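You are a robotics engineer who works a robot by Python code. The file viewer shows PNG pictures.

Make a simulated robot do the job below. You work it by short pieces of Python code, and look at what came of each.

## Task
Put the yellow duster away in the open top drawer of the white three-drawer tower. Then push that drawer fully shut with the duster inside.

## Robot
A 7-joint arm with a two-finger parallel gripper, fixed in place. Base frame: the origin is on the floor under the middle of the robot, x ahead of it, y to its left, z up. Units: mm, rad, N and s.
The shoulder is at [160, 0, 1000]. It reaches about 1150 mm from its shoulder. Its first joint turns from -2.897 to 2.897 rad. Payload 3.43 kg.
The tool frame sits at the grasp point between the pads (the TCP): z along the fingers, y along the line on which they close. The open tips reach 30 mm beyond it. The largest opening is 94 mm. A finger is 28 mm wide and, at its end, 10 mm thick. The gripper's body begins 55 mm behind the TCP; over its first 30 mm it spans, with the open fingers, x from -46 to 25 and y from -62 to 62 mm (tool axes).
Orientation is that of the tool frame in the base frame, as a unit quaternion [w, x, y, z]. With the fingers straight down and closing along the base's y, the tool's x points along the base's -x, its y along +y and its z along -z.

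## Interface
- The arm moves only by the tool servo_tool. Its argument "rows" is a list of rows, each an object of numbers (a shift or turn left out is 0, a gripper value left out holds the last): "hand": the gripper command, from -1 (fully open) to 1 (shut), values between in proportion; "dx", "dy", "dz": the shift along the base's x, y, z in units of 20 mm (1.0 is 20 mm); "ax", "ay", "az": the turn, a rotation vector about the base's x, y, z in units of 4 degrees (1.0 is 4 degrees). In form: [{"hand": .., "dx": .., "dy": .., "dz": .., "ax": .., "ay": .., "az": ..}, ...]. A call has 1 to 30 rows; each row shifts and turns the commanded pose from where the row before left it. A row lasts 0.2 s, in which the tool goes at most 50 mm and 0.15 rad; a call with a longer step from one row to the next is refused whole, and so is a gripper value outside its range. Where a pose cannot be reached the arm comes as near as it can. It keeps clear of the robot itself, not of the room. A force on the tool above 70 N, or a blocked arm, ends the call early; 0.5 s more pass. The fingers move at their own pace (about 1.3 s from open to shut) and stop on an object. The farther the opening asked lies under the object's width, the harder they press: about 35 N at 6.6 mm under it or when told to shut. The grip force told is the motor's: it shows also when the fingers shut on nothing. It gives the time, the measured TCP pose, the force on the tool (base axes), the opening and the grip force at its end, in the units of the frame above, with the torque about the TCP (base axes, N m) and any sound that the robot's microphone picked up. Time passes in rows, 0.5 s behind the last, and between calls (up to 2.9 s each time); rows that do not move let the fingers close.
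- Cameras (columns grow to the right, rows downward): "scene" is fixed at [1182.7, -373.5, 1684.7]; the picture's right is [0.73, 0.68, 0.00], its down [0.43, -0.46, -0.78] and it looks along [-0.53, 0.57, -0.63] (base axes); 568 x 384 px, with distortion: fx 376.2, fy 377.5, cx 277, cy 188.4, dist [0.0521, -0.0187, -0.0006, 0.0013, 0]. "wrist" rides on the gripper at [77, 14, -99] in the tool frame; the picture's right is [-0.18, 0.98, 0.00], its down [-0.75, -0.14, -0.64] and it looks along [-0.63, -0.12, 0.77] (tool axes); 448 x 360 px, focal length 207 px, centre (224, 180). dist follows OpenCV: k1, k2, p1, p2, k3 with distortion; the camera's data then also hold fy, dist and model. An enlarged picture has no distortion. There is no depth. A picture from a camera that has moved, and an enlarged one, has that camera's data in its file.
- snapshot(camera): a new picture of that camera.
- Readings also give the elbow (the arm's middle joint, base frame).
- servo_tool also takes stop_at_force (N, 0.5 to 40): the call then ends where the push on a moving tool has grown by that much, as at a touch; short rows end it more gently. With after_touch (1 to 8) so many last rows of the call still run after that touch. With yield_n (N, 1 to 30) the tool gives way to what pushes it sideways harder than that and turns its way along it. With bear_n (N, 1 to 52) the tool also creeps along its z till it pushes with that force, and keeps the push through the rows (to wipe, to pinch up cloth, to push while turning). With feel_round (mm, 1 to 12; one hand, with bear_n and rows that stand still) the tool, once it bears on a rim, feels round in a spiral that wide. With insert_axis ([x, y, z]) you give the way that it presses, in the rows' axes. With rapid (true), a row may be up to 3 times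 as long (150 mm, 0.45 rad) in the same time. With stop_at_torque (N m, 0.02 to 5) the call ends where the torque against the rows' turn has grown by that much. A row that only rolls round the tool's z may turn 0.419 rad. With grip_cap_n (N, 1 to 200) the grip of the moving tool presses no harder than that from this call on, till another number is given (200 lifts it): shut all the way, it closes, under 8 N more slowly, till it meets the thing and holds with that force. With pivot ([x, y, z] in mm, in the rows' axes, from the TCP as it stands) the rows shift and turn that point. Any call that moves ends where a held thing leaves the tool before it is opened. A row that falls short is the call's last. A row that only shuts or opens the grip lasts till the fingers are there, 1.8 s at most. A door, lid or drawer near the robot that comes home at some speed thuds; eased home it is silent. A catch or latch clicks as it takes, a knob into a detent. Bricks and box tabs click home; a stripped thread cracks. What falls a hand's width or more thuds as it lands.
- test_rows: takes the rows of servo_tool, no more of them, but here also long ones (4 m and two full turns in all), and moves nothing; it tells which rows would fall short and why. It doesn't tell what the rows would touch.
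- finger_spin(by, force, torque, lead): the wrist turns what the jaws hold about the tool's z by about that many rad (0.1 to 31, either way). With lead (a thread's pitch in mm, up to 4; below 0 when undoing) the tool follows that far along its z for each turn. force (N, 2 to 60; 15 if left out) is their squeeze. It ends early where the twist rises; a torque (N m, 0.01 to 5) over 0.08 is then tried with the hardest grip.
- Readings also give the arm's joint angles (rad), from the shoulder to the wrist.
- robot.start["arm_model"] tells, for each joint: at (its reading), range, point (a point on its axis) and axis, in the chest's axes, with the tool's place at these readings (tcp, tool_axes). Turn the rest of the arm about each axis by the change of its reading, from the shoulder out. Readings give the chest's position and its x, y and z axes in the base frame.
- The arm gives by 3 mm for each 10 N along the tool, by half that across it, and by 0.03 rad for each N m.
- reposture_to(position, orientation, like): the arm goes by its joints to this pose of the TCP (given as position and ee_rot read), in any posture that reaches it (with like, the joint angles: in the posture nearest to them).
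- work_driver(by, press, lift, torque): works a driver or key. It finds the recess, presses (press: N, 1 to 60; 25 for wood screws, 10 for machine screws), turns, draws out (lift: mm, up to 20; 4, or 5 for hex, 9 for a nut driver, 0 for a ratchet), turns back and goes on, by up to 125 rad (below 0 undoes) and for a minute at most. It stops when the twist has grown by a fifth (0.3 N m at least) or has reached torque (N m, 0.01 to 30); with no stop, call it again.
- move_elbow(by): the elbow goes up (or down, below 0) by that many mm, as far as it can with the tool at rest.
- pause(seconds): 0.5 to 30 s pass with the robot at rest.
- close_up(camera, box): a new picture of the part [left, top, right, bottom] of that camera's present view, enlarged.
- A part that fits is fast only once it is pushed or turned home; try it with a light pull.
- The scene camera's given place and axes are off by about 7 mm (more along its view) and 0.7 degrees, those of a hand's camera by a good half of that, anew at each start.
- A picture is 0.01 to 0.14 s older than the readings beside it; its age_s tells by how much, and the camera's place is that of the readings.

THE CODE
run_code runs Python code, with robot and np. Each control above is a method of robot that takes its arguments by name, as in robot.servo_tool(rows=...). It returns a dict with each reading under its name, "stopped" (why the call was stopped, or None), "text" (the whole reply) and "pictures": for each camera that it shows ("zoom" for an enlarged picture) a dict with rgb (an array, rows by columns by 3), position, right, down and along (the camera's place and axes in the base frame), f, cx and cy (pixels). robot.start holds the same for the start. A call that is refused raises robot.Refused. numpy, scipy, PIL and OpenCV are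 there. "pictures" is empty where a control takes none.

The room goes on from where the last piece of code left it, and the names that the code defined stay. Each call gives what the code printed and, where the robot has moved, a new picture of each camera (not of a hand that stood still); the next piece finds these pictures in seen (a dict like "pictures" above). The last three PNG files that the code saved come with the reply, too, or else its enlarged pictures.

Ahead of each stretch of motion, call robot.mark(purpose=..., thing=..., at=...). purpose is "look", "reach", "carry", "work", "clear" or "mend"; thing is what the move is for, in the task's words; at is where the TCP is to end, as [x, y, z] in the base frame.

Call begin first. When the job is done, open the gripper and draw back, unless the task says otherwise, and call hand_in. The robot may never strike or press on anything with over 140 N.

Request:
begin()

```text
The code runs in /workdir/runs/start0.
clock: 0.0
position: [508.4, 2.8, 1328.8]
ee_rot: [0.0, 0.001, 1.0, 0.001]
wrist_force: [0.3, 0.2, 0.4]
ft_torque: [-0.02, 0.03, -0.01]
finger_gap: 94.4
grasp_force: 0.0
joint angles: [0.01, -0.274, 0.014, 1.843, 0.003, 1.573, 0.002]
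elbow: [66.0, 3.2, 1494.2]
chest position: [160.0, 0.1, 998.5]
chest axes: [[1.0, -0.0002, -0.0004], [0.0002, 1.0, 0.0], [0.0004, 0.0, 1.0]]
at 0 s; pictures: scene, wrist
```

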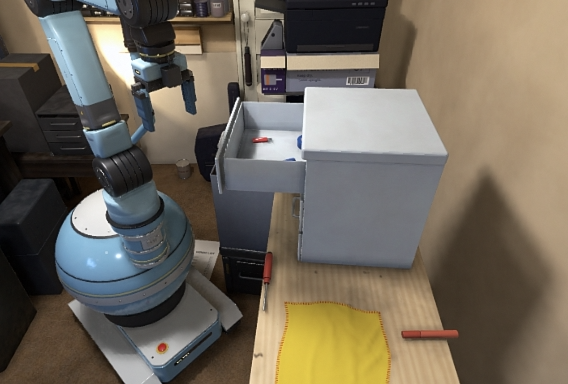

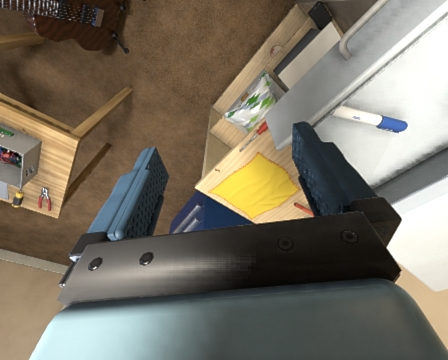

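```python
from PIL import Image
import json
s=robot.start
print({k:v for k,v in s.items() if k not in('pictures',)})
for c,p in s['pictures'].items():
    print(c,{k:v for k,v in p.items() if k!='rgb'})
def save(p,name,sc=1):
    im=Image.fromarray(p['rgb'])
    if sc!=1: im=im.resize((im.width*sc,im.height*sc),Image.LANCZOS)
    im.save(name)
save(s['pictures']['scene'],'s0.png',3)
save(s['pictures']['wrist'],'w0.png',3)
```

```text
{'stopped': None, 'text': 'clock: 0.0\nposition: [508.4, 2.8, 1328.8]\nee_rot: [0.0, 0.001, 1.0, 0.001]\nwrist_force: [0.3, 0.2, 0.4]\nft_torque: [-0.02, 0.03, -0.01]\nfinger_gap: 94.4\ngrasp_force: 0.0\njoint angles: [0.01, -0.274, 0.014, 1.843, 0.003, 1.573, 0.002]\nelbow: [66.0, 3.2, 1494.2]\nchest position: [160.0, 0.1, 998.5]\nchest axes: [[1.0, -0.0002, -0.0004], [0.0002, 1.0, 0.0], [0.0004, 0.0, 1.0]]', 'clock': 0.0, 'position': [508.4, 2.8, 1328.8], 'ee_rot': [0.0, 0.001, 1.0, 0.001], 'wrist_force': [0.3, 0.2, 0.4], 'ft_torque': [-0.02, 0.03, -0.01], 'finger_gap': 94.4, 'grasp_force': 0.0, 'joint angles': [0.01, -0.274, 0.014, 1.843, 0.003, 1.573, 0.002], 'elbow': [66.0, 3.2, 1494.2], 'chest position': [160.0, 0.1, 998.5], 'chest axes': [[1.0, -0.0002, -0.0004], [0.0002, 1.0, 0.0], [0.0004, 0.0, 1.0]], 'arm_model': {'at': [0.01047, -0.27402, 0.01326, 1.84342, 0.00349, 1.57219, 0.00244], 'range': [[-2.86234, 2.86234], [-1.46608, 2.05949], [-2.56563, 2.56563], [0.03491, 2.56563], [-2.86234, 2.86234], [-2.00713, 2.00713], [-3.00197, 3.00197]], 'point': [[-0.3, 0.0, -158.5], [-0.4, 0.0, 1.5], [-40.9, 0.4, 145.4], [-94.1, 1.5, 492.7], [47.2, 2.0, 535.8], [347.6, 2.7, 536.4], [347.6, 2.7, 466.4]], 'axis': [[0.0004, 0.0, -1.0], [0.0105, 0.9999, 0.0], [-0.271, 0.0028, 0.9626], [-0.0022, 1.0, -0.0036], [1.0, 0.0022, 0.0018], [-0.0022, 1.0, 0.0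], [0.0004, 0.0, -1.0]], 'slides': [False, False, False, False, False, False, False], 'tcp': [347.7, 2.7, 331.4], 'tool_axes': [[-1.0, 0.0003, -0.0004], [0.0003, 1.0, 0.0], [0.0004, 0.0, -1.0]]}}
scene {'position': array([1182.7, -373.5, 1684.7]), 'right': array([0.7319, 0.6814, 0.    ]), 'down': array([ 0.4288, -0.4606, -0.7772]), 'along': array([-0.5296,  0.5689, -0.6292]), 'f': 376.2, 'cx': 277.0, 'cy': 188.4, 'fy': 377.5, 'dist': array([ 0.0521, -0.0187, -0.0006,  0.0013,  0.    ]), 'model': 'radial', 'age_s': 0.035}
wrist {'position': array([ 430.4,   16.5, 1427.8]), 'right': array([ 1.844e-01,  9.828e-01, -2.000e-04]), 'down': array([ 0.7541, -0.1413,  0.6414]), 'along': array([ 0.6304, -0.1185, -0.7671]), 'f': 206.7, 'cx': 224.0, 'cy': 180.0, 'age_s': 0.039}
at 0 s; pictures: s0.png, w0.png
```

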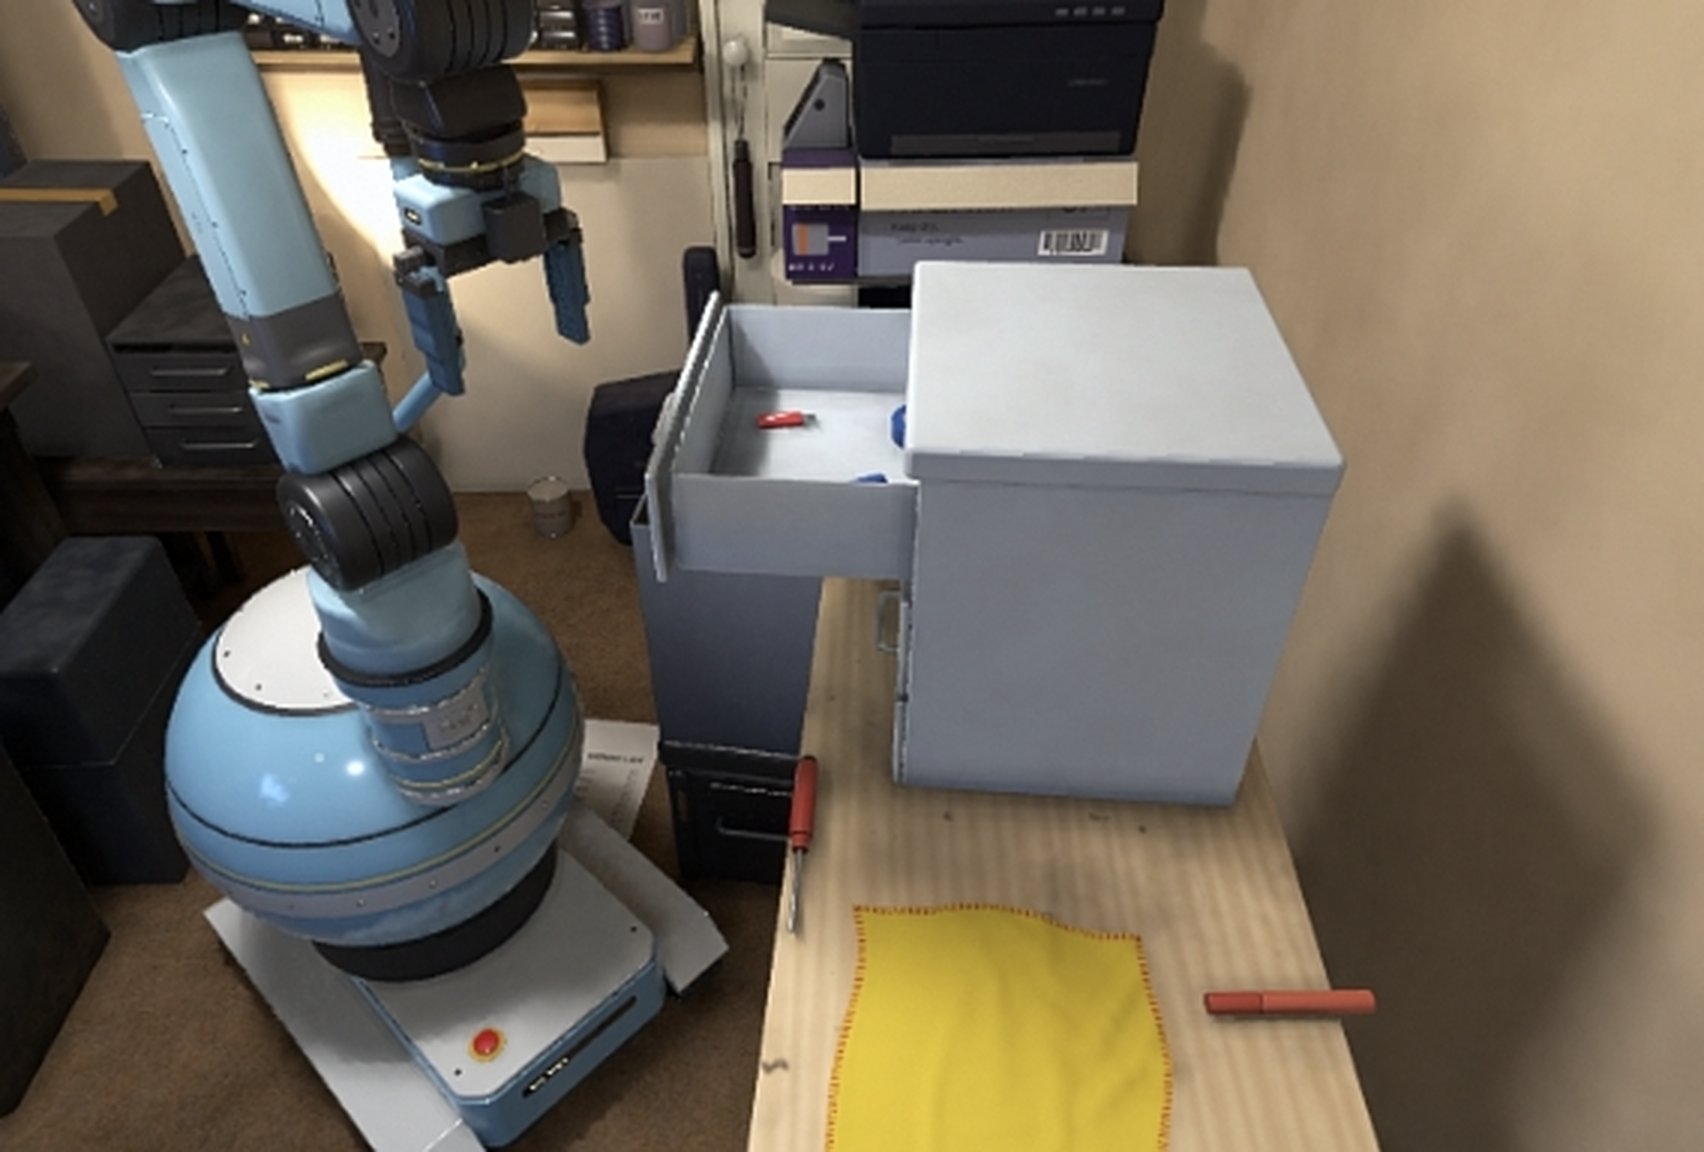

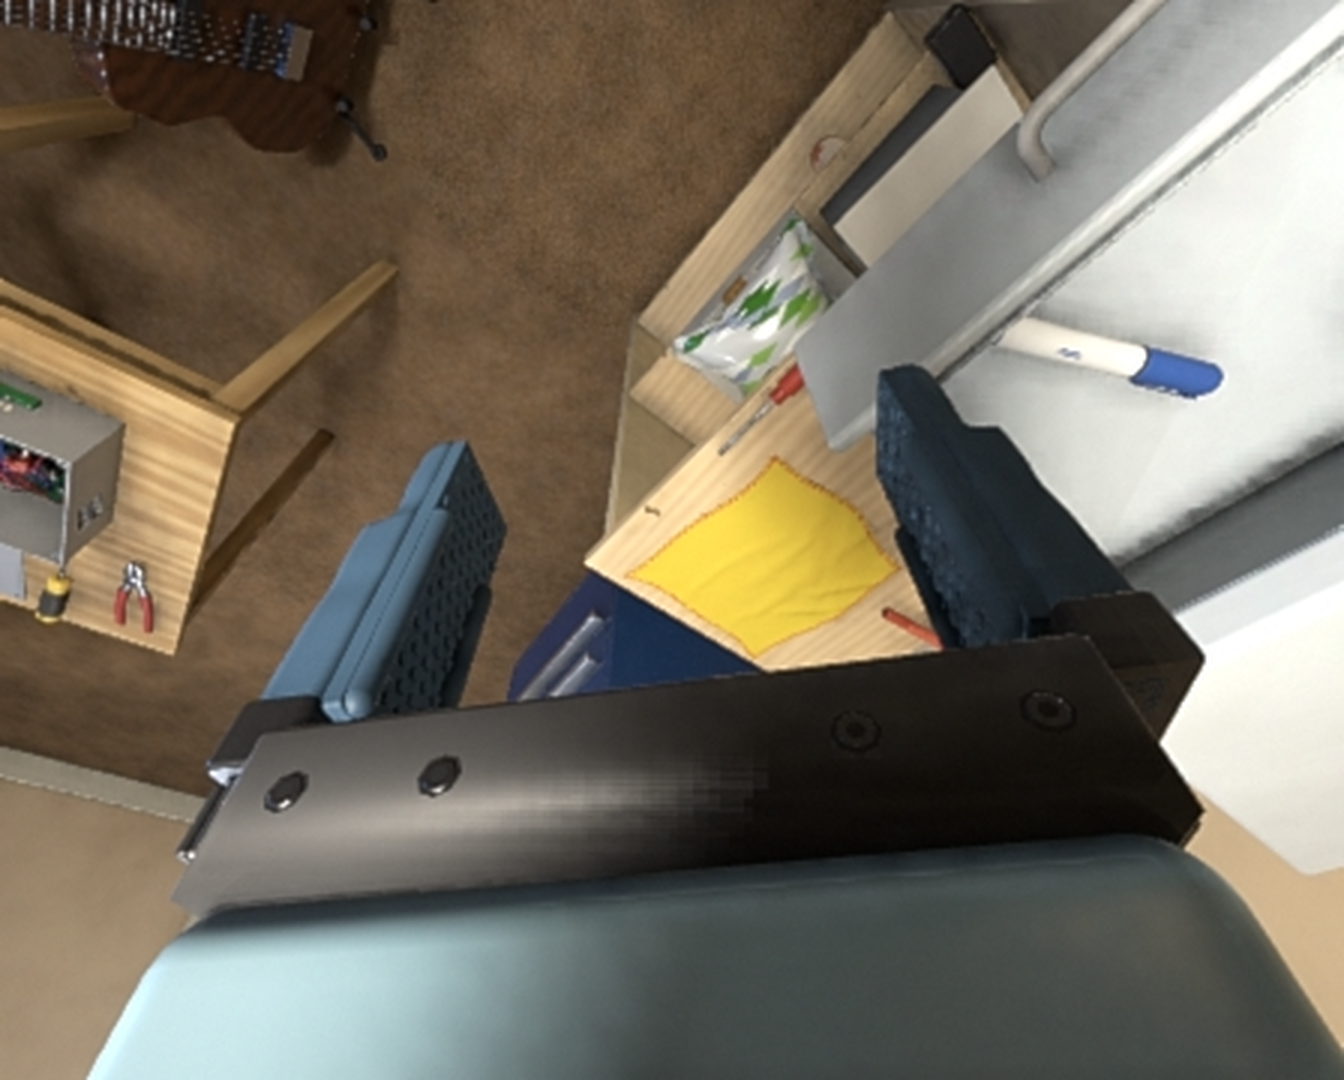

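```python
import cv2
def zoom(cam,box,name):
    r=robot.close_up(camera=cam,box=box)
    p=r['pictures']['zoom']
    save(p,name)
    print(name,p['rgb'].shape,{k:v for k,v in p.items() if k!='rgb'})
    return p
Z={}
Z['s_dr']=zoom('scene',[205,85,345,205],'s_dr.png')
Z['s_cl']=zoom('scene',[240,244,470,384],'s_cl.png')
Z['w_cl']=zoom('wrist',[185,110,325,230],'w_cl.png')
```

```text
s_dr.png (383, 568, 3) {'position': array([1182.7, -373.5, 1684.7]), 'right': array([0.7319, 0.6814, 0.    ]), 'down': array([ 0.4288, -0.4606, -0.7772]), 'along': array([-0.5296,  0.5689, -0.6292]), 'f': 1208.8, 'cx': 290.4, 'cy': 329.7, 'age_s': 0.035}
s_cl.png (383, 568, 3) {'position': array([1182.7, -373.5, 1684.7]), 'right': array([0.7319, 0.6814, 0.    ]), 'down': array([ 0.4288, -0.4606, -0.7772]), 'along': array([-0.5296,  0.5689, -0.6292]), 'f': 940.7, 'cx': 92.3, 'cy': -101.4, 'age_s': 0.035}
w_cl.png (360, 448, 3) {'position': array([ 430.4,   16.5, 1427.8]), 'right': array([ 1.844e-01,  9.828e-01, -2.000e-04]), 'down': array([ 0.7541, -0.1413,  0.6414]), 'along': array([ 0.6304, -0.1185, -0.7671]), 'f': 620.2, 'cx': 131.0, 'cy': 210.0, 'age_s': 0.039}
at 0 s; pictures: s_dr.png, s_cl.png, w_cl.png
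```

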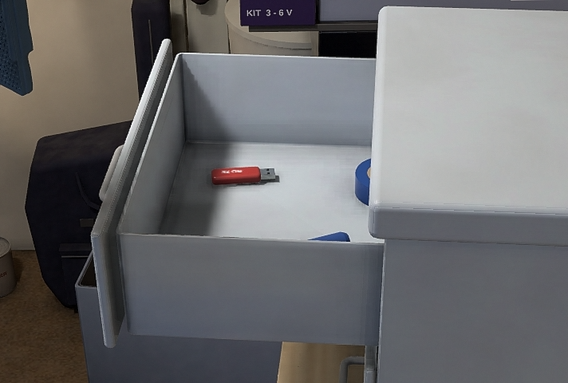

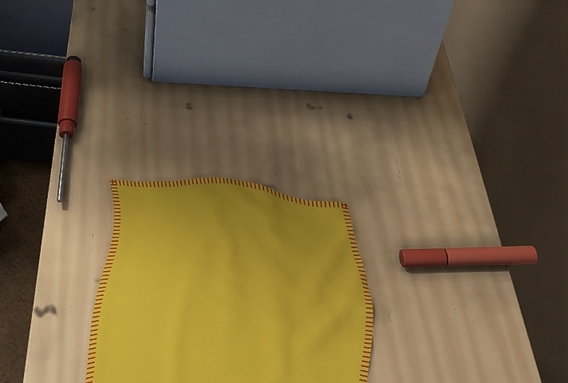

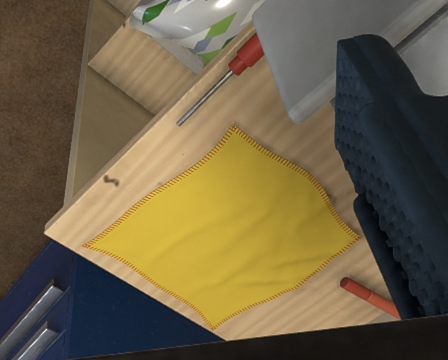

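```python
def ray(p,u,v):
    if 'dist' in p and p.get('dist') is not None:
        K=np.array([[p['f'],0,p['cx']],[0,p.get('fy',p['f']),p['cy']],[0,0,1]])
        x,y=cv2.undistortPoints(np.array([[[u,v]]],float),K,np.array(p['dist']))[0,0]
    else:
        x=(u-p['cx'])/p['f'];y=(v-p['cy'])/p['f']
    d=np.array(p['right'])*x+np.array(p['down'])*y+np.array(p['along'])
    return np.array(p['position'],float),d/np.linalg.norm(d)
def tri(*rs):
    A=np.zeros((3,3));b=np.zeros(3)
    for o,d in rs:
        M=np.eye(3)-np.outer(d,d);A+=M;b+=M@o
    X=np.linalg.solve(A,b)
    return X,[round(float(np.linalg.norm(np.cross(X-o,d))),1) for o,d in rs]
def onz(p,u,v,z):
    o,d=ray(p,u,v);return o+d*(z-o[2])/d[2]
def proj(p,X):
    X=np.array(X,float)-p['position']
    c=np.array([X@p['right'],X@p['down'],X@p['along']])
    if 'dist' in p and p.get('dist') is not None:
        K=np.array([[p['f'],0,p['cx']],[0,p.get('fy',p['f']),p['cy']],[0,0,1]])
        return cv2.projectPoints(c[None],np.zeros(3),np.zeros(3),K,np.array(p['dist']))[0][0,0]
    return np.array([p['cx']+p['f']*c[0]/c[2],p['cy']+p['f']*c[1]/c[2]])
np.set_printoptions(precision=1,suppress=True)
sc,wc=Z['s_cl'],Z['w_cl']
for n,a,b in [('c1',(111,181),(235,125)),('c2',(347,204),(360,238)),('tip',(59,201),(179,124)),('knot',(45,311),(111,181)),('pen',(402,258),(343,283))]:
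    print(n,*tri(ray(sc,*a),ray(wc,*b)))
Z['w_dr']=zoom('wrist',[250,0,448,160],'w_dr.png')
Z['w_dr2']=zoom('wrist',[290,120,448,300],'w_dr2.png')
Z['s_tw']=zoom('scene',[280,75,460,280],'s_tw.png')
```

```text
c1 [808.1  59.5 847.5] [1.8, 1.8]
c2 [1001.2  200.3  850.9] [2.2, 2.2]
tip [789.9   0.6 857.4] [0.8, 0.8]
knot [857.2 -87.4 850.5] [0.1, 0.1]
pen [1071.8  179.5  859. ] [2.3, 2.3]
w_dr.png (360, 448, 3) {'position': array([ 430.4,   16.5, 1427.8]), 'right': array([ 0.2,  1. , -0. ]), 'down': array([ 0.8, -0.1,  0.6]), 'along': array([ 0.6, -0.1, -0.8]), 'f': 465.2, 'cx': -56.0, 'cy': 405.0, 'age_s': 0.039}
w_dr2.png (360, 448, 3) {'position': array([ 430.4,   16.5, 1427.8]), 'right': array([ 0.2,  1. , -0. ]), 'down': array([ 0.8, -0.1,  0.6]), 'along': array([ 0.6, -0.1, -0.8]), 'f': 413.5, 'cx': 0.0, 'cy': 120.0, 'age_s': 0.039}
s_tw.png (383, 568, 3) {'position': array([1182.7, -373.5, 1684.7]), 'right': array([0.7, 0.7, 0. ]), 'down': array([ 0.4, -0.5, -0.8]), 'along': array([-0.5,  0.6, -0.6]), 'f': 708.2, 'cx': 111.1, 'cy': 211.5, 'age_s': 0.035}
at 0 s; pictures: w_dr.png, w_dr2.png, s_tw.png
```

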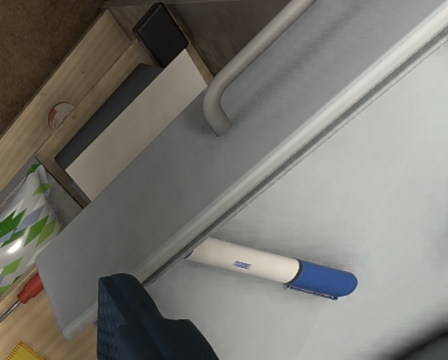

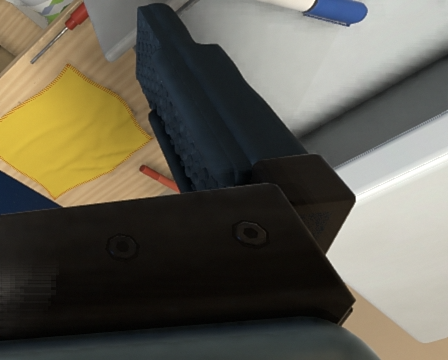

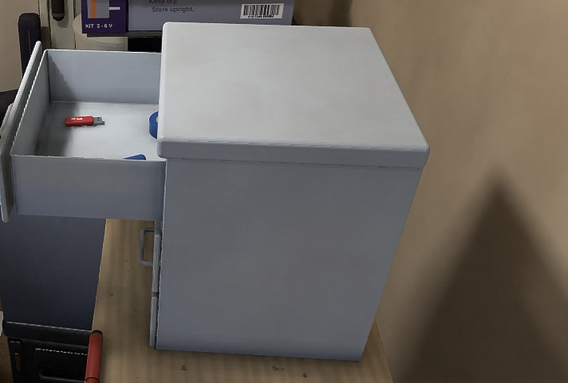

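```python
np.set_printoptions(precision=2,suppress=True)
zt=849
st=Z['s_tw'];sd=Z['s_dr'];wd=Z['w_dr']
A=onz(sc,153,81,zt);B=onz(sc,423,97,zt)
print('tower base',A,B,np.linalg.norm(B-A),np.degrees(np.arctan2(*(B-A)[1::-1])))
for n,a in [('c1',(235,125)),('c2',(360,238)),('c3',(213,328)),('c4',(83,246)),('tablecorner',(44,231))]:
    print(n,onz(wc,*a,zt))
for n,a in [('t1',(73,0)),('t2',(24,383)),('tb1',(443,40)),('tb2',(551,383)),('pen1',(402,258)),('pen2',(538,255)),('sd1',(72,60)),('sd2',(59,201))]:
    print(n,onz(sc,*a,zt))
print('front bottom corner',*tri(ray(sd,108,347),ray(wd,36,258)))
print('front top corner',*tri(ray(sd,96,234),ray(wd,68,339)))
print('pen cap',*tri(ray(sd,347,236),ray(wd,356,282)))
for z in (1200,1230,1250,1270,1290):
    print(z,[onz(st,*a,z) for a in [(160,141),(428,150),(370,27),(164,22)]])
Z['s_h']=zoom('scene',[205,120,255,200],'s_h.png')
Z['s_h2']=zoom('scene',[210,85,270,145],'s_h2.png')
Z['s_c']=zoom('scene',[280,135,330,215],'s_c.png')
```

```text
tower base [754.91 187.52 849.  ] [991.07 375.99 849.  ] 302.15018337310454 38.59162875378621
c1 [808.11  60.95 849.  ]
c2 [1004.74  203.11  849.  ]
c3 [1146.62    2.64  849.  ]
c4 [ 953.72 -144.3   849.  ]
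tablecorner [ 919.67 -186.29  849.  ]
t1 [598.52 218.74 849.  ]
t2 [ 888.87 -144.36  849.  ]
tb1 [967.3 470.8 849. ]
tb2 [1221.74  165.54  849.  ]
pen1 [1070.07  183.48  849.  ]
pen2 [1164.27  275.44  849.  ]
sd1 [665.61 147.25 849.  ]
sd2 [785.63   3.65 849.  ]
front bottom corner [ 584.18   59.98 1080.15] [0.3, 0.3]
front top corner [ 588.46   60.53 1189.69] [1.4, 1.4]
pen cap [ 636.52  287.9  1099.12] [4.2, 4.2]
1200 [array([ 724.42,  207.79, 1200.  ]), array([ 976.18,  415.03, 1200.  ]), array([ 758.18,  691.94, 1200.  ]), array([ 504.19,  481.49, 1200.  ])]
1230 [array([ 752.79,  171.81, 1230.  ]), array([ 988.96,  366.22, 1230.  ]), array([ 784.45,  625.99, 1230.  ]), array([ 546.19,  428.57, 1230.  ])]
1250 [array([ 771.7 ,  147.83, 1250.  ]), array([ 997.48,  333.69, 1250.  ]), array([ 801.97,  582.03, 1250.  ]), array([ 574.19,  393.29, 1250.  ])]
1270 [array([ 790.61,  123.84, 1270.  ]), array([1006.01,  301.15, 1270.  ]), array([ 819.48,  538.07, 1270.  ]), array([ 602.18,  358.01, 1270.  ])]
1290 [array([ 809.52,   99.86, 1290.  ]), array([1014.53,  268.61, 1290.  ]), array([ 837. ,  494.1, 1290. ]), array([ 630.18,  322.74, 1290.  ])]
s_h.png (383, 568, 3) {'position': array([1182.7, -373.5, 1684.7]), 'right': array([0.73, 0.68, 0.  ]), 'down': array([ 0.43, -0.46, -0.78]), 'along': array([-0.53,  0.57, -0.63]), 'f': 1810.7, 'cx': 509.7, 'cy': 327.3, 'age_s': 0.035}
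s_h2.png (383, 568, 3) {'position': array([1182.7, -373.5, 1684.7]), 'right': array([0.73, 0.68, 0.  ]), 'down': array([ 0.43, -0.46, -0.78]), 'along': array([-0.53,  0.57, -0.63]), 'f': 2422.4, 'cx': 521.9, 'cy': 660.8, 'age_s': 0.035}
s_c.png (383, 568, 3) {'position': array([1182.7, -373.5, 1684.7]), 'right': array([0.73, 0.68, 0.  ]), 'down': array([ 0.43, -0.46, -0.78]), 'along': array([-0.53,  0.57, -0.63]), 'f': 1808.8, 'cx': 149.5, 'cy': 255.6, 'age_s': 0.035}
at 0 s; pictures: s_h.png, s_h2.png, s_c.png
```

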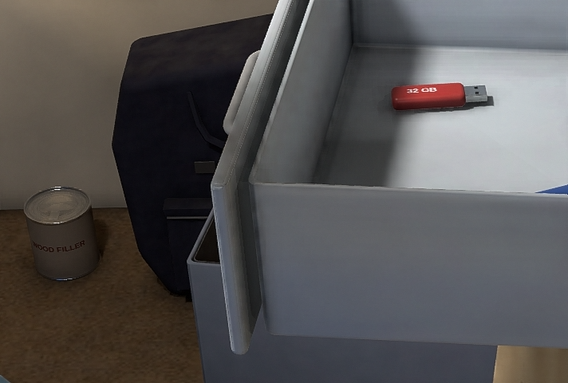

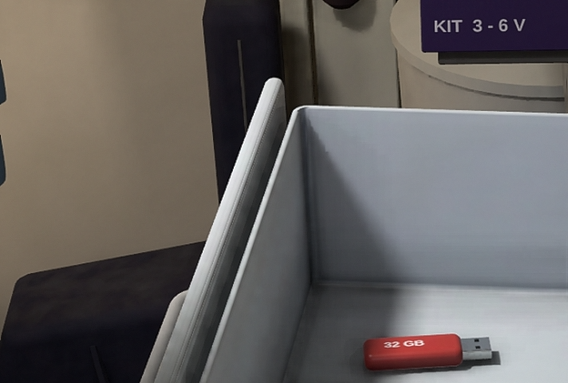

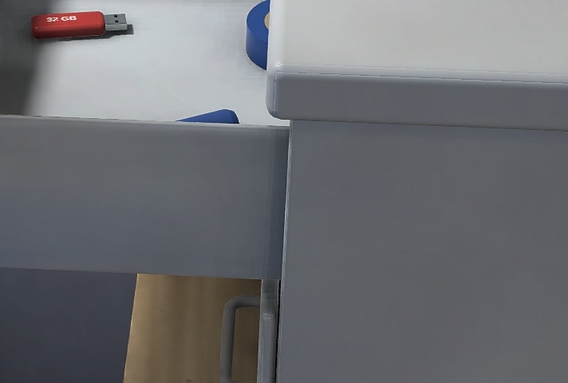

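```python
th=np.radians(39.3)
U=np.array([np.cos(th),np.sin(th),0]);V=np.array([-np.sin(th),np.cos(th),0]);Zv=np.array([0,0,1.])
O=np.array([754.9,187.5,0])
def T(X): X=np.array(X)-O; return np.array([X@U,X@V,X[2]])
def W(u,v,z): return O+u*U+v*V+z*Zv
def onplane(p,a,n,val):
    o,d=ray(p,*a); t=(val-(o-O)@n)/(d@n); return T(o+t*d)
print('front bottom',T([584.18,59.98,1080.15]),'top',T([588.46,60.53,1189.69]))
for z in (1220,1225): print(z,[T(onz(st,*a,z)) for a in [(160,141),(428,150),(370,27),(164,22)]])
for v in (5,10,15):
    print('v',v,'side top',onplane(sd,(120,234),V,v),onplane(sd,(384,243),V,v),'side bottom',onplane(sd,(128,334),V,v),onplane(sd,(378,345),V,v))
for z in (1170,1175,1180):
    print(z,'far side top',T(onz(sd,179,54,z)),T(onz(sd,375,58,z)),'near',T(onz(sd,120,234,z)),T(onz(sd,384,243,z)))
for z in (1080,1090,1100):
    print(z,'far floor',T(onz(sd,187,142,z)),T(onz(sd,370,146,z)),'usb',T(onz(sd,212,178,z)),T(onz(sd,279,178,z)),'tape',T(onz(sd,356,195,z)),'pen',T(onz(wd,356,282,z+8)),T(onz(wd,195,248,z+8)))
print('front far top',T(onz(sd,167,40,1190)))
print('handle foot wrist',onplane(wd,(222,130),U,-213),'front top edge',T(onz(wd,448,10,1190)),T(onz(wd,150,268,1190)))
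for n,X in [('c1',[808.11,60.95,849]),('c2',[1004.74,203.11,849]),('c3',[1146.62,2.64,849]),('c4',[953.72,-144.3,849]),('pen1',[1071.8,179.5,859]),('sd',[789.9,.6,857]),('robot',[160,0,1000]),('tcp',[508.4,2.8,1328.8]),('tc',[919.67,-186.29,849]),('tb1',[967.3,470.8,849]),('tb2',[1221.74,165.54,849])]: print(n,T(X))
for u in (-235,-240,-245,-250):
    print(u,onplane(Z['s_h'],(229,128),U,u),onplane(Z['s_h'],(252,57),U,u),onplane(wd,(210,98),U,u))
```

```text
front bottom [-212.88    9.45 1080.15] top [-209.22    7.17 1189.69]
1220 [array([ -11.29,    4.47, 1220.  ]), array([ 301.33,    5.34, 1220.  ]), array([ 307.75,  343.16, 1220.  ]), array([  -8.48,  341.26, 1220.  ])]
1225 [array([ -11.43,   -3.17, 1225.  ]), array([ 297.83,   -2.3 , 1225.  ]), array([ 304.17,  331.89, 1225.  ]), array([  -8.65,  330.  , 1225.  ])]
v 5 side top [-192.44    5.   1190.96] [  -2.86    5.   1191.51] side bottom [-194.56    5.   1098.01] [  -2.83    5.   1097.18]
v 10 side top [-193.63   10.   1187.49] [  -2.71   10.   1188.04] side bottom [-195.76   10.   1093.88] [  -2.67   10.   1093.04]
v 15 side top [-194.81   15.   1184.01] [  -2.56   15.   1184.57] side bottom [-196.96   15.   1089.75] [  -2.52   15.   1088.9 ]
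1170 far side top [-195.8   334.75 1170.  ] [ -11.44  338.22 1170.  ] near [-199.58   35.15 1170.  ] [  -1.93   35.97 1170.  ]
1175 far side top [-194.13  324.65 1175.  ] [ -11.56  328.08 1175.  ] near [-197.88   27.96 1175.  ] [  -2.14   28.77 1175.  ]
1180 far side top [-192.47  314.55 1180.  ] [ -11.69  317.95 1180.  ] near [-196.18   20.77 1180.  ] [  -2.36   21.58 1180.  ]
1080 far floor [-192.05  326.79 1080.  ] [ -12.29  330.55 1080.  ] usb [-159.91  262.09 1080.  ] [ -97.    266.11 1080.  ] tape [ -24.06  241.22 1080.  ] pen [ -11.29  158.2  1088.  ] [-131.81   92.01 1088.  ]
1090 far floor [-189.27  309.72 1090.  ] [ -12.49  313.42 1090.  ] usb [-157.67  246.09 1090.  ] [ -95.8   250.05 1090.  ] tape [ -24.06  225.57 1090.  ] pen [ -21.54  155.7  1098.  ] [-138.51   91.46 1098.  ]
1100 far floor [-186.5   292.66 1100.  ] [ -12.69  296.3  1100.  ] usb [-155.43  230.1  1100.  ] [ -94.59  233.98 1100.  ] tape [ -24.07  209.92 1100.  ] pen [ -31.78  153.19 1108.  ] [-145.21   90.91 1108.  ]
front far top [-204.07  322.08 1190.  ]
handle foot wrist [-213.    134.18 1137.39] front top edge [-210.37  200.97 1190.  ] [-208.66   64.98 1190.  ]
c1 [ -38.98 -131.63  849.  ]
c2 [ 203.22 -146.16  849.  ]
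c3 [ 186.04 -391.16  849.  ]
c4 [ -56.3  -382.69  849.  ]
pen1 [ 240.16 -206.91  859.  ]
sd [ -91.29 -166.8   857.  ]
robot [-579.12  231.7  1000.  ]
tcp [-307.74   13.2  1328.8 ]
tc [-109.25 -393.62  849.  ]
tb1 [343.8  84.7 849. ]
tb2 [ 347.35 -312.68  849.  ]
-235 [-235.    138.27 1135.55] [-235.    212.83 1137.19] [-235.    135.97 1145.27]
-240 [-240.    158.29 1122.52] [-240.    234.61 1124.2 ] [-240.    133.45 1156.62]
-245 [-245.    178.3  1109.49] [-245.    256.39 1111.21] [-245.    130.92 1167.98]
-250 [-250.    198.31 1096.46] [-250.    278.17 1098.22] [-250.    128.4  1179.33]
at 0 s; pictures: none, as the robot has not moved
```

```python
from scipy.spatial.transform import Rotation as R
from scipy.optimize import least_squares
am=s['arm_model'];CH=np.array(s['chest position'])
q0=np.array(am['at']);PT=np.array(am['point']);AX=np.array(am['axis']);AX/=np.linalg.norm(AX,axis=1)[:,None]
def fk(q):
    Rm=np.eye(3);t=np.zeros(3);pts=[];axs=[]
    for i in range(7):
        pts.append(Rm@PT[i]+t+CH);axs.append(Rm@AX[i])
        Ri=R.from_rotvec(AX[i]*(q[i]-q0[i])).as_matrix()
        t=t+Rm@(PT[i]-Ri@PT[i]);Rm=Rm@Ri
    return Rm@np.array(am['tcp'])+t+CH,Rm@np.array(am['tool_axes']).T,np.array(pts),np.array(axs)
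def Rtool(yaw,tilt=0,tdir=None):
    r=R.from_euler('z',yaw,degrees=True)*R.from_matrix(np.diag([-1.,1,-1]))
    if tilt: r=R.from_rotvec(np.cross(tdir,Zv)*np.radians(tilt))*r
    return r
def ik(p,r,q):
    q=np.array(q,float)
    for _ in range(100):
        P,M,pts,axs=fk(q)
        e=np.r_[(p-P)/1000,(r*R.from_matrix(M).inv()).as_rotvec()]
        if np.linalg.norm(e)<1e-5:break
        J=np.vstack([np.cross(axs,(P-pts)/1000).T,axs.T])
        dq=np.linalg.pinv(J)@e
        q+=dq*min(1,0.1/np.abs(dq).max())
    return q
for yaw in (-50.7,0,39.3):
  for p in ([978,30,879],[960,15,879],[978,30,1030]):
    q=ik(np.array(p,float),Rtool(yaw),q0);print(yaw,p,q,fk(q)[2][3],'wrist',fk(q)[2][5])
ze=zoom('scene',[10,0,130,80],'el.png')
im=ze['rgb'].copy()
E=np.array(s['elbow'])
for rad,col in((50,(255,0,0)),(60,(0,255,0))):
  for w in(-60,-50,50):
    pts=np.array([proj(ze,E+[rad*np.cos(a),w,rad*np.sin(a)]) for a in np.linspace(0,6.3,50)]).astype(np.int32)
    cv2.polylines(im,[pts],False,col,1)
Image.fromarray(im).resize((1136,766)).save('el2.png')
rows=[{'dx':(978-508)/20/15,'dy':27/20/15,'dz':(879-1329)/20/15}]*15
print(robot.test_rows(rows=rows))
```

```text
-50.7 [978, 30, 879] [-0.06  0.9  -0.04  1.21  0.04  1.03  0.9 ] [ 577.09   22.63 1274.33] wrist [ 978.     30.04 1084.  ]
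-50.7 [960, 15, 879] [-0.04  0.87 -0.04  1.28  0.04  0.99  0.88] [ 566.77   15.97 1289.86] wrist [ 960.     15.04 1084.  ]
-50.7 [978, 30, 1030] [-0.05  0.79 -0.02  1.07  0.02  1.28  0.91] [ 542.71   17.54 1320.91] wrist [ 978.     30.04 1235.  ]
0 [978, 30, 879] [-0.02  0.9   0.03  1.21 -0.02  1.03  0.05] [ 577.51   10.62 1274.41] wrist [ 977.98   30.   1084.  ]
0 [960, 15, 879] [-0.01  0.87  0.02  1.28 -0.02  0.99  0.03] [ 566.97    4.09 1289.99] wrist [ 959.98   15.   1084.  ]
0 [978, 30, 1030] [-0.02  0.79  0.03  1.07 -0.02  1.28  0.05] [ 542.99    9.63 1320.9 ] wrist [ 977.98   30.   1235.  ]
39.3 [978, 30, 879] [ 0.    0.91  0.08  1.21 -0.07  1.03 -0.61] [ 577.89    1.32 1274.02] wrist [ 977.99   29.97 1084.  ]
39.3 [960, 15, 879] [ 0.02  0.87  0.07  1.28 -0.06  0.99 -0.63] [ 567.18   -5.12 1289.68] wrist [ 959.99   14.97 1084.  ]
39.3 [978, 30, 1030] [-0.    0.79  0.07  1.07 -0.05  1.28 -0.62] [ 543.29    3.52 1320.68] wrist [ 977.99   29.97 1235.  ]
el.png (383, 568, 3) {'position': array([1182.7, -373.5, 1684.7]), 'right': array([0.73, 0.68, 0.  ]), 'down': array([ 0.43, -0.46, -0.78]), 'along': array([-0.53,  0.57, -0.63]), 'f': 1823.6, 'cx': 1268.6, 'cy': 894.4, 'age_s': 0.035}
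{'stopped': None, 'text': 'every row is in reach', 'every row is in reach': '', 'pictures': {}}
at 0 s; pictures: scene, wrist, el.png, el2.png
```

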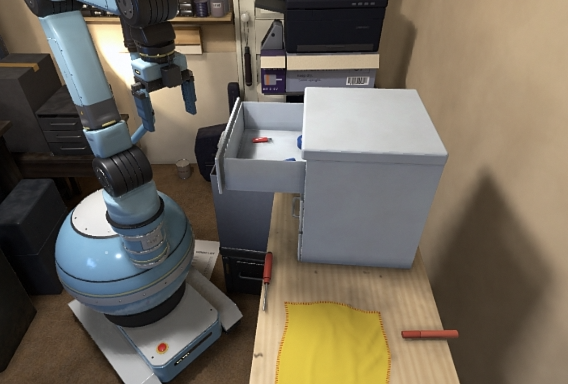

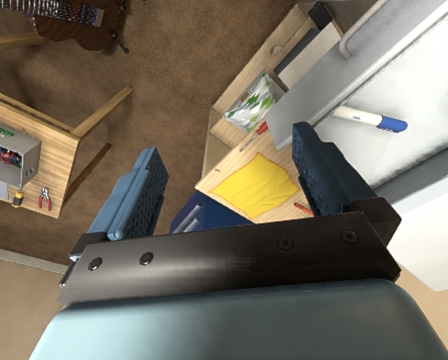

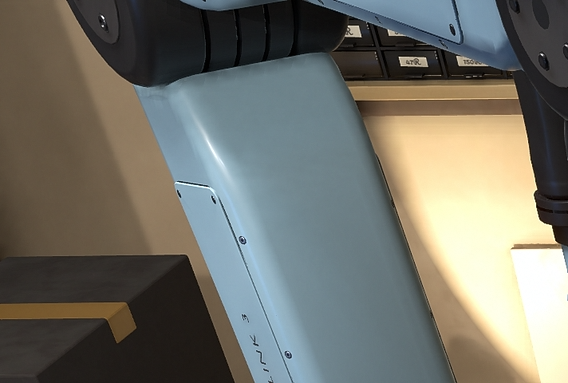

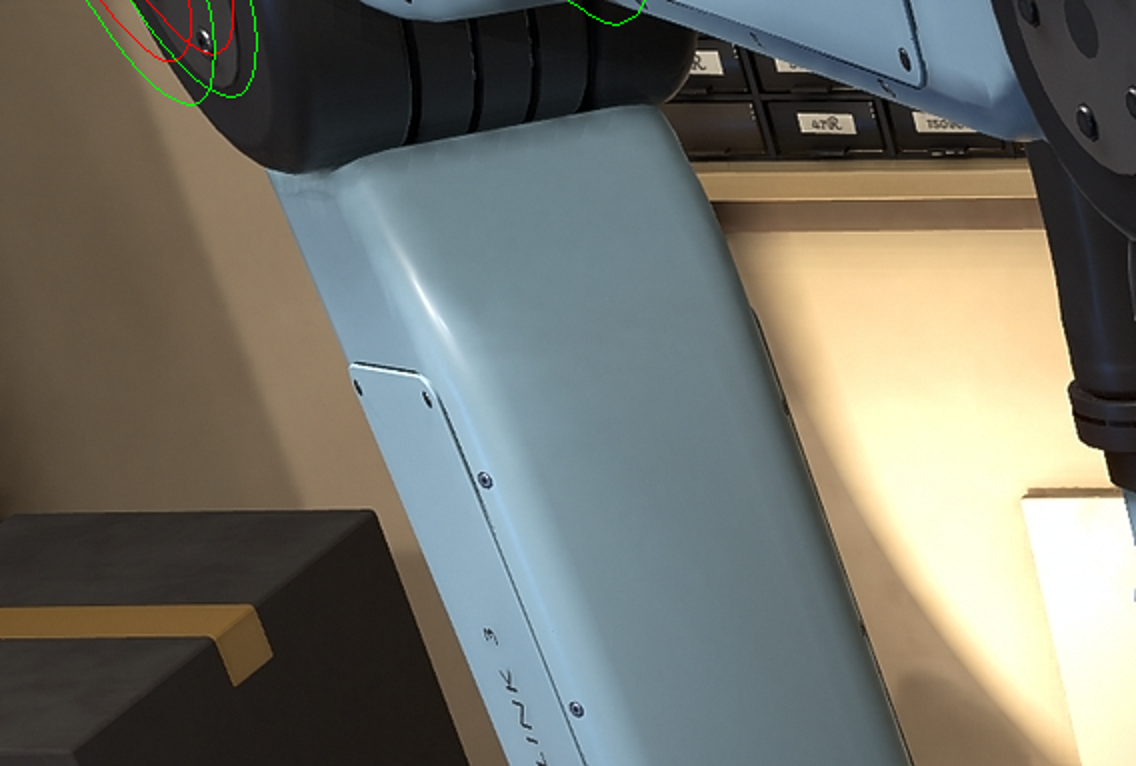

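```python
zg=zoom('scene',[110,0,220,140],'g.png')
P,M,pts,axs=fk(q0)
def circ(im,p,C,ax,rad,w,col):
    a=np.cross(ax,[0.3,0.1,1]);a/=np.linalg.norm(a);b=np.cross(ax,a)
    pp=np.array([proj(p,C+ax*w+rad*(a*np.cos(t)+b*np.sin(t)))*2 for t in np.linspace(0,6.3,50)]).astype(np.int32)
    cv2.polylines(im,[pp],False,col,1)
im=cv2.resize(zg['rgb'],None,fx=2,fy=2,interpolation=cv2.INTER_CUBIC)
for y in(-47,47):
  for x in (-14,14):
    cv2.circle(im,tuple((proj(zg,np.array(s['position'])+[x,y,-30])*2).astype(int)),3,(255,0,0),-1)
for w in(-45,45):circ(im,zg,pts[5],axs[5],50,w,(0,255,0))
Image.fromarray(im).save('g2.png')
zs=zoom('scene',[70,110,190,230],'sh.png')
im=cv2.resize(zs['rgb'],None,fx=2,fy=2,interpolation=cv2.INTER_CUBIC)
for w in(-60,60):circ(im,zs,pts[1],axs[1],60,w,(0,255,0))
Image.fromarray(im).save('sh2.png')
```

```text
g.png (383, 568, 3) {'position': array([1182.7, -373.5, 1684.7]), 'right': array([0.73, 0.68, 0.  ]), 'down': array([ 0.43, -0.46, -0.78]), 'along': array([-0.53,  0.57, -0.63]), 'f': 1047.1, 'cx': 592.8, 'cy': 515.8, 'age_s': 0.035}
sh.png (383, 568, 3) {'position': array([1182.7, -373.5, 1684.7]), 'right': array([0.73, 0.68, 0.  ]), 'down': array([ 0.43, -0.46, -0.78]), 'along': array([-0.53,  0.57, -0.63]), 'f': 1208.8, 'cx': 751.7, 'cy': 249.8, 'age_s': 0.035}
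at 0 s; pictures: g2.png, sh.png, sh2.png
```

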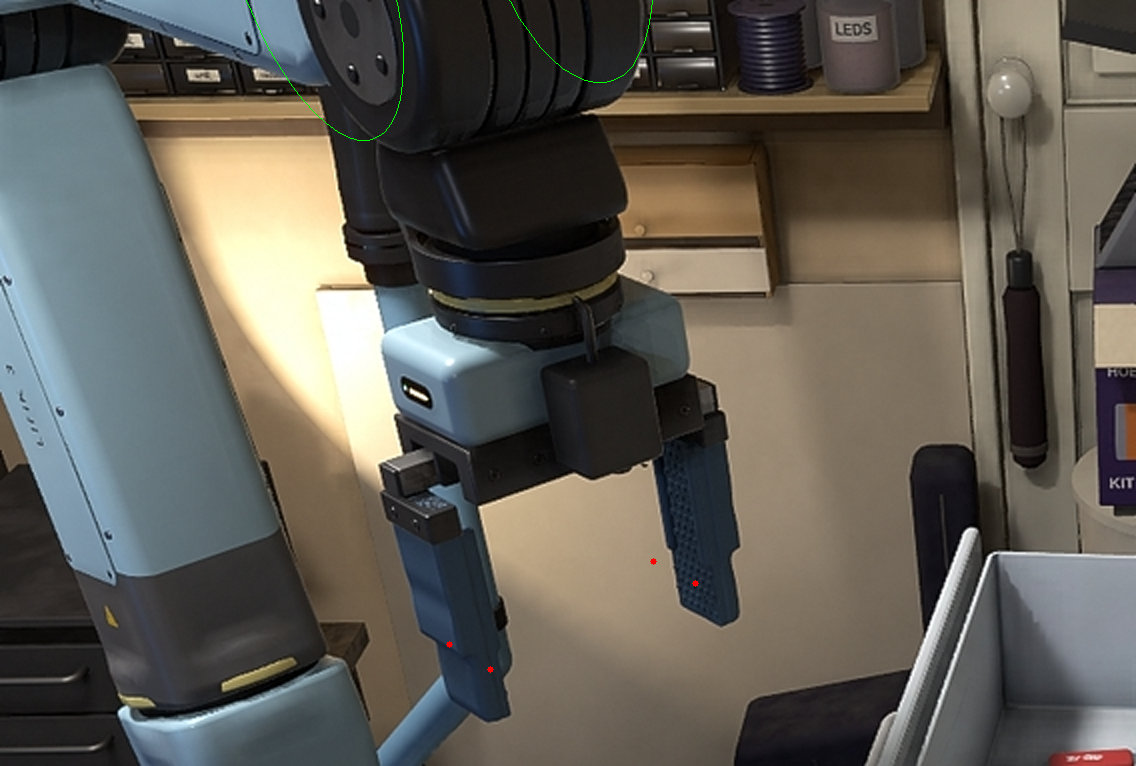

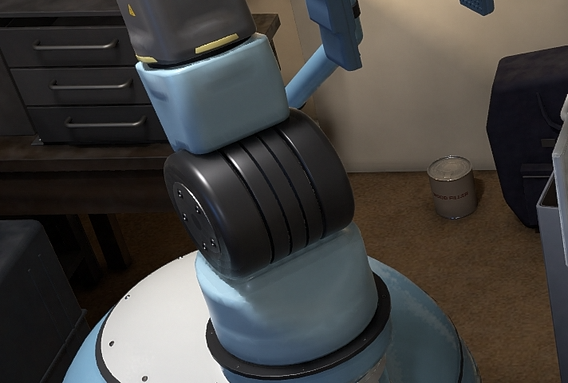

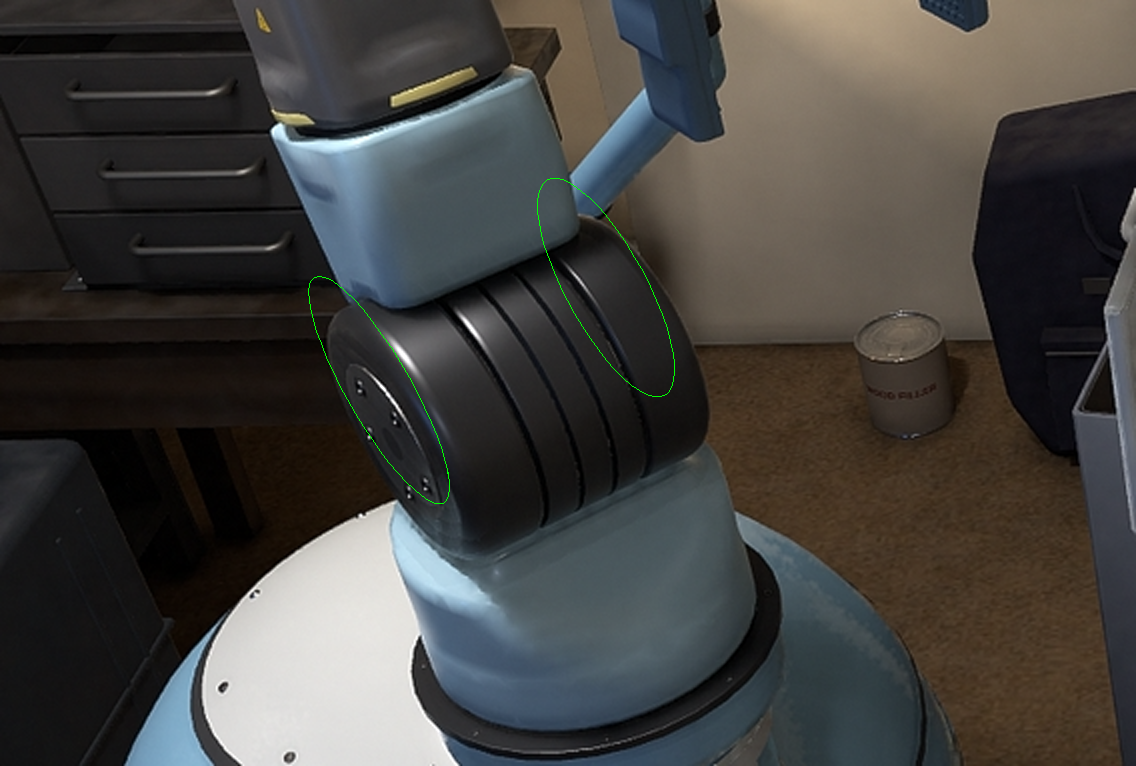

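```python
P0=np.array(s['position'])
def corr(p,x):
    r=R.from_rotvec(x[:3]);d=dict(p)
    for k in('right','down','along'):d[k]=r.apply(p[k])
    d['position']=p['position']+x[3:6];return d
pairs=[(sc,(111,181),wc,(235,125)),(sc,(347,204),wc,(360,238)),(sc,(59,201),wc,(179,124)),(sc,(45,311),wc,(111,181)),(sd,(108,347),wd,(36,258)),(sd,(96,234),wd,(68,339))]
def res(x):
    e=[]
    g=corr(zg,x);h=corr(zs,x)
    e+=list((proj(g,P0+[-14,47.2,-30])-np.array([681,603])/2)/2)
    e+=list((proj(g,P0+[14,47.2,-30])-np.array([722,626])/2)/2)
    e+=list((proj(g,P0+[14,-47.2,-30])-np.array([508,714])/2)/2)
    e+=list((proj(g,pts[5]+axs[5]*x[6])-np.array([348,17])/2)/3)
    e+=list((proj(h,pts[1]+axs[1]*x[7])-np.array([393,433])/2)/3)
    e+=list((proj(h,pts[1]+axs[1]*x[7]*0)-np.array([524,382])/2)/6)
    for a,pa,b,pb in pairs:
        o1,d1=ray(corr(a,x),*pa);o2,d2=ray(corr(b,x[8:14]),*pb)
        n=np.cross(d1,d2);e.append((o1-o2)@n/np.linalg.norm(n)/2)
    e+=list(x[:3]/0.012)+list(x[3:6]/7)+list(x[8:11]/0.007)+list(x[11:14]/4)+[(x[6]+45)/10,(x[7]+62)/10]
    return e
x0=np.zeros(14);x0[6]=-45;x0[7]=-62
sol=least_squares(res,x0,x_scale=[.01]*3+[5]*5+[.01]*3+[5]*3);xc=sol.x
print(np.degrees(xc[:3]),xc[3:8],np.degrees(xc[8:11]),xc[11:],np.array(res(xc)))
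for a,pa,b,pb in pairs: print(*tri(ray(corr(a,xc),*pa),ray(corr(b,xc[8:]),*pb)))
zec=corr(ze,xc)
im=cv2.resize(ze['rgb'],None,fx=2,fy=2,interpolation=cv2.INTER_CUBIC)
for w in(-55,55):
  circ(im,zec,E,axs[3],55,w,(0,255,0));circ(im,zec,E,axs[3],65,w,(255,0,0))
Image.fromarray(im).save('el3.png')
```

```text
[0.43 0.54 0.45] [ -5.61   2.8    4.53 -42.13 -64.35] [ 0.03 -0.09  0.06] [-0.52 -0.47  0.88] [-0.89  0.16 -0.69 -0.07  1.33 -0.49 -0.07 -0.08  0.29  0.49 -0.37 -0.22
  0.7  -0.71  0.35 -0.14 -0.54  0.35  0.62  0.78  0.65 -0.8   0.4   0.65
  0.07 -0.23  0.14 -0.13 -0.12  0.22  0.29 -0.24]
[795.87  59.04 869.16] [0.7, 0.7]
[985.22 197.58 871.26] [0.7, 0.7]
[778.25   1.62 878.2 ] [0.4, 0.4]
[845.09 -84.09 869.05] [0.1, 0.1]
[ 576.03   57.71 1099.92] [0.5, 0.5]
[ 578.71   58.42 1206.04] [0.4, 0.4]
at 0 s; pictures: el3.png
```

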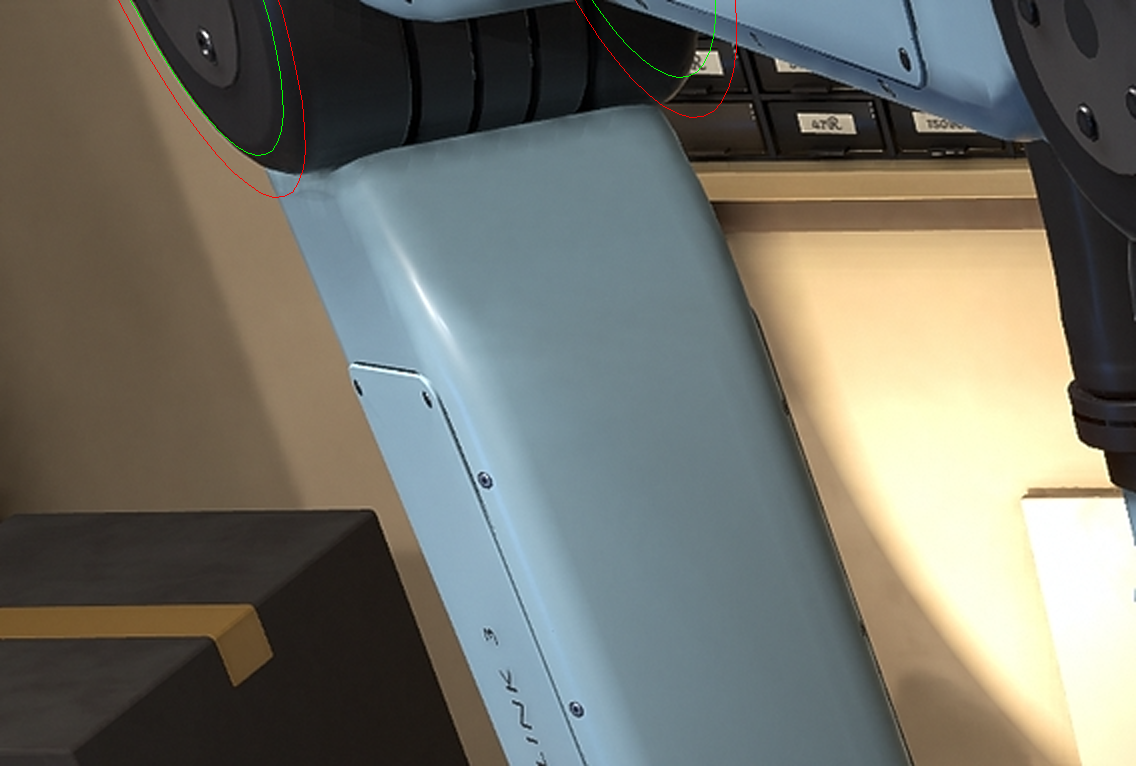

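```python
C=lambda p:corr(p,xc); CW=lambda p:corr(p,xc[8:])
zt=869
A=onz(C(sc),153,81,zt);B=onz(C(sc),423,97,zt)
print('tower base',A,B,np.linalg.norm(B-A),np.degrees(np.arctan2(*(B-A)[1::-1])))
cs=np.array([onz(CW(wc),*a,zt) for a in [(235,125),(360,238),(213,328),(83,246)]]);print(cs,cs.mean(0))
for z in (1235,1240,1245):
    tp=np.array([onz(C(st),*a,z) for a in [(160,141),(428,150),(370,27),(164,22)]])
    print(z,tp.tolist(),[round(np.degrees(np.arctan2(*(tp[(i+1)%4]-tp[i])[1::-1])),1) for i in range(4)])
th=np.radians(39.5)
U=np.array([np.cos(th),np.sin(th),0]);V=np.array([-np.sin(th),np.cos(th),0]);O=A*[1,1,0]
print('front bottom',T([576.03,57.71,1099.92]),'top',T([578.71,58.42,1206.04]))
for z in (1235,1240): print(z,[T(onz(C(st),*a,z)) for a in [(160,141),(428,150),(370,27),(164,22)]])
for z in (1195,1200,1205):
    print(z,'far side top',T(onz(C(sd),179,54,z)),T(onz(C(sd),375,58,z)),'near',T(onz(C(sd),120,234,z)),T(onz(C(sd),384,243,z)))
for z in (1105,1110,1115):
    print(z,'far floor',T(onz(C(sd),187,142,z)),'usb',T(onz(C(sd),212,178,z+5)),T(onz(C(sd),279,178,z+5)),'tape',T(onz(C(sd),356,195,z+9)),'pen',T(onz(CW(wd),356,282,z+8)),T(onz(CW(wd),195,248,z+8)))
print('front far top',T(onz(C(sd),167,40,1206)),'front top edge',T(onz(CW(wd),448,10,1206)),T(onz(CW(wd),150,268,1206)))
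print('cloth',T(cs.mean(0)),'start',T(P0))
```

```text
tower base [740.95 188.26 869.  ] [973.79 376.2  869.  ] 299.22473976688997 38.90871502417147
[[ 796.36   59.69  869.  ]
 [ 986.94  197.61  869.  ]
 [1124.73    3.57  869.  ]
 [ 937.65 -138.89  869.  ]] [961.42  30.5  869.  ]
1235 [[731.1690155703498, 183.98654333208594, 1235.0], [970.2032709524709, 382.34680151679174, 1235.0], [756.864236015886, 653.3514370893921, 1235.0], [513.2728866138661, 450.6040536552613, 1235.0]] [np.float64(39.7), np.float64(128.2), np.float64(-140.2), np.float64(-50.7)]
1240 [[736.077503065108, 177.8808041372663, 1240.0], [972.4805766393008, 374.05760162125694, 1240.0], [761.4898820556448, 642.0791397886633, 1240.0], [520.5798769073626, 441.5635085611111, 1240.0]] [np.float64(39.7), np.float64(128.2), np.float64(-140.2), np.float64(-50.7)]
1245 [[740.9859905598663, 171.77506494244665, 1245.0], [974.7578823261307, 365.768401725722, 1245.0], [766.1155280954035, 630.8068424879344, 1245.0], [527.8868672008591, 432.5229634669612, 1245.0]] [np.float64(39.7), np.float64(128.2), np.float64(-140.2), np.float64(-50.7)]
front bottom [-210.3     4.16 1099.92] top [-207.78    3.01 1206.04]
1235 [array([ -10.27,    2.92, 1235.  ]), array([ 300.35,    3.94, 1235.  ]), array([ 308.11,  348.75, 1235.  ]), array([  -8.81,  347.25, 1235.  ])]
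1240 [array([ -10.36,   -4.91, 1240.  ]), array([ 296.84,   -3.91, 1240.  ]), array([ 304.51,  337.11, 1240.  ]), array([  -8.92,  335.63, 1240.  ])]
1195 far side top [-193.51  320.08 1195.  ] [ -12.04  323.42 1195.  ] near [-194.75   20.05 1195.  ] [  -1.54   21.   1195.  ]
1200 far side top [-191.75  309.67 1200.  ] [ -12.11  312.97 1200.  ] near [-192.97   12.68 1200.  ] [  -1.71   13.61 1200.  ]
1205 far side top [-189.98  299.26 1205.  ] [ -12.18  302.53 1205.  ] near [-191.19    5.3  1205.  ] [  -1.89    6.23 1205.  ]
1105 far floor [-190.39  315.58 1105.  ] usb [-157.02  242.32 1110.  ] [ -95.57  246.33 1110.  ] tape [ -24.19  215.17 1114.  ] pen [ -25.03  143.02 1113.  ] [-137.39   81.72 1113.  ]
1110 far floor [-188.93  306.81 1110.  ] usb [-155.83  234.11 1115.  ] [ -94.91  238.09 1115.  ] tape [ -24.15  207.14 1119.  ] pen [ -30.17  141.79 1118.  ] [-140.75   81.45 1118.  ]
1115 far floor [-187.46  298.04 1115.  ] usb [-154.64  225.9  1120.  ] [ -94.25  229.84 1120.  ] tape [ -24.1   199.11 1124.  ] pen [ -35.31  140.55 1123.  ] [-144.11   81.19 1123.  ]
front far top [-204.84  325.66 1206.  ] front top edge [-209.29  184.18 1206.  ] [-207.95   56.76 1206.  ]
cloth [  69.77 -261.97  869.  ] start [-297.41    4.81 1328.8 ]
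at 0 s; pictures: none, as the robot has not moved
```

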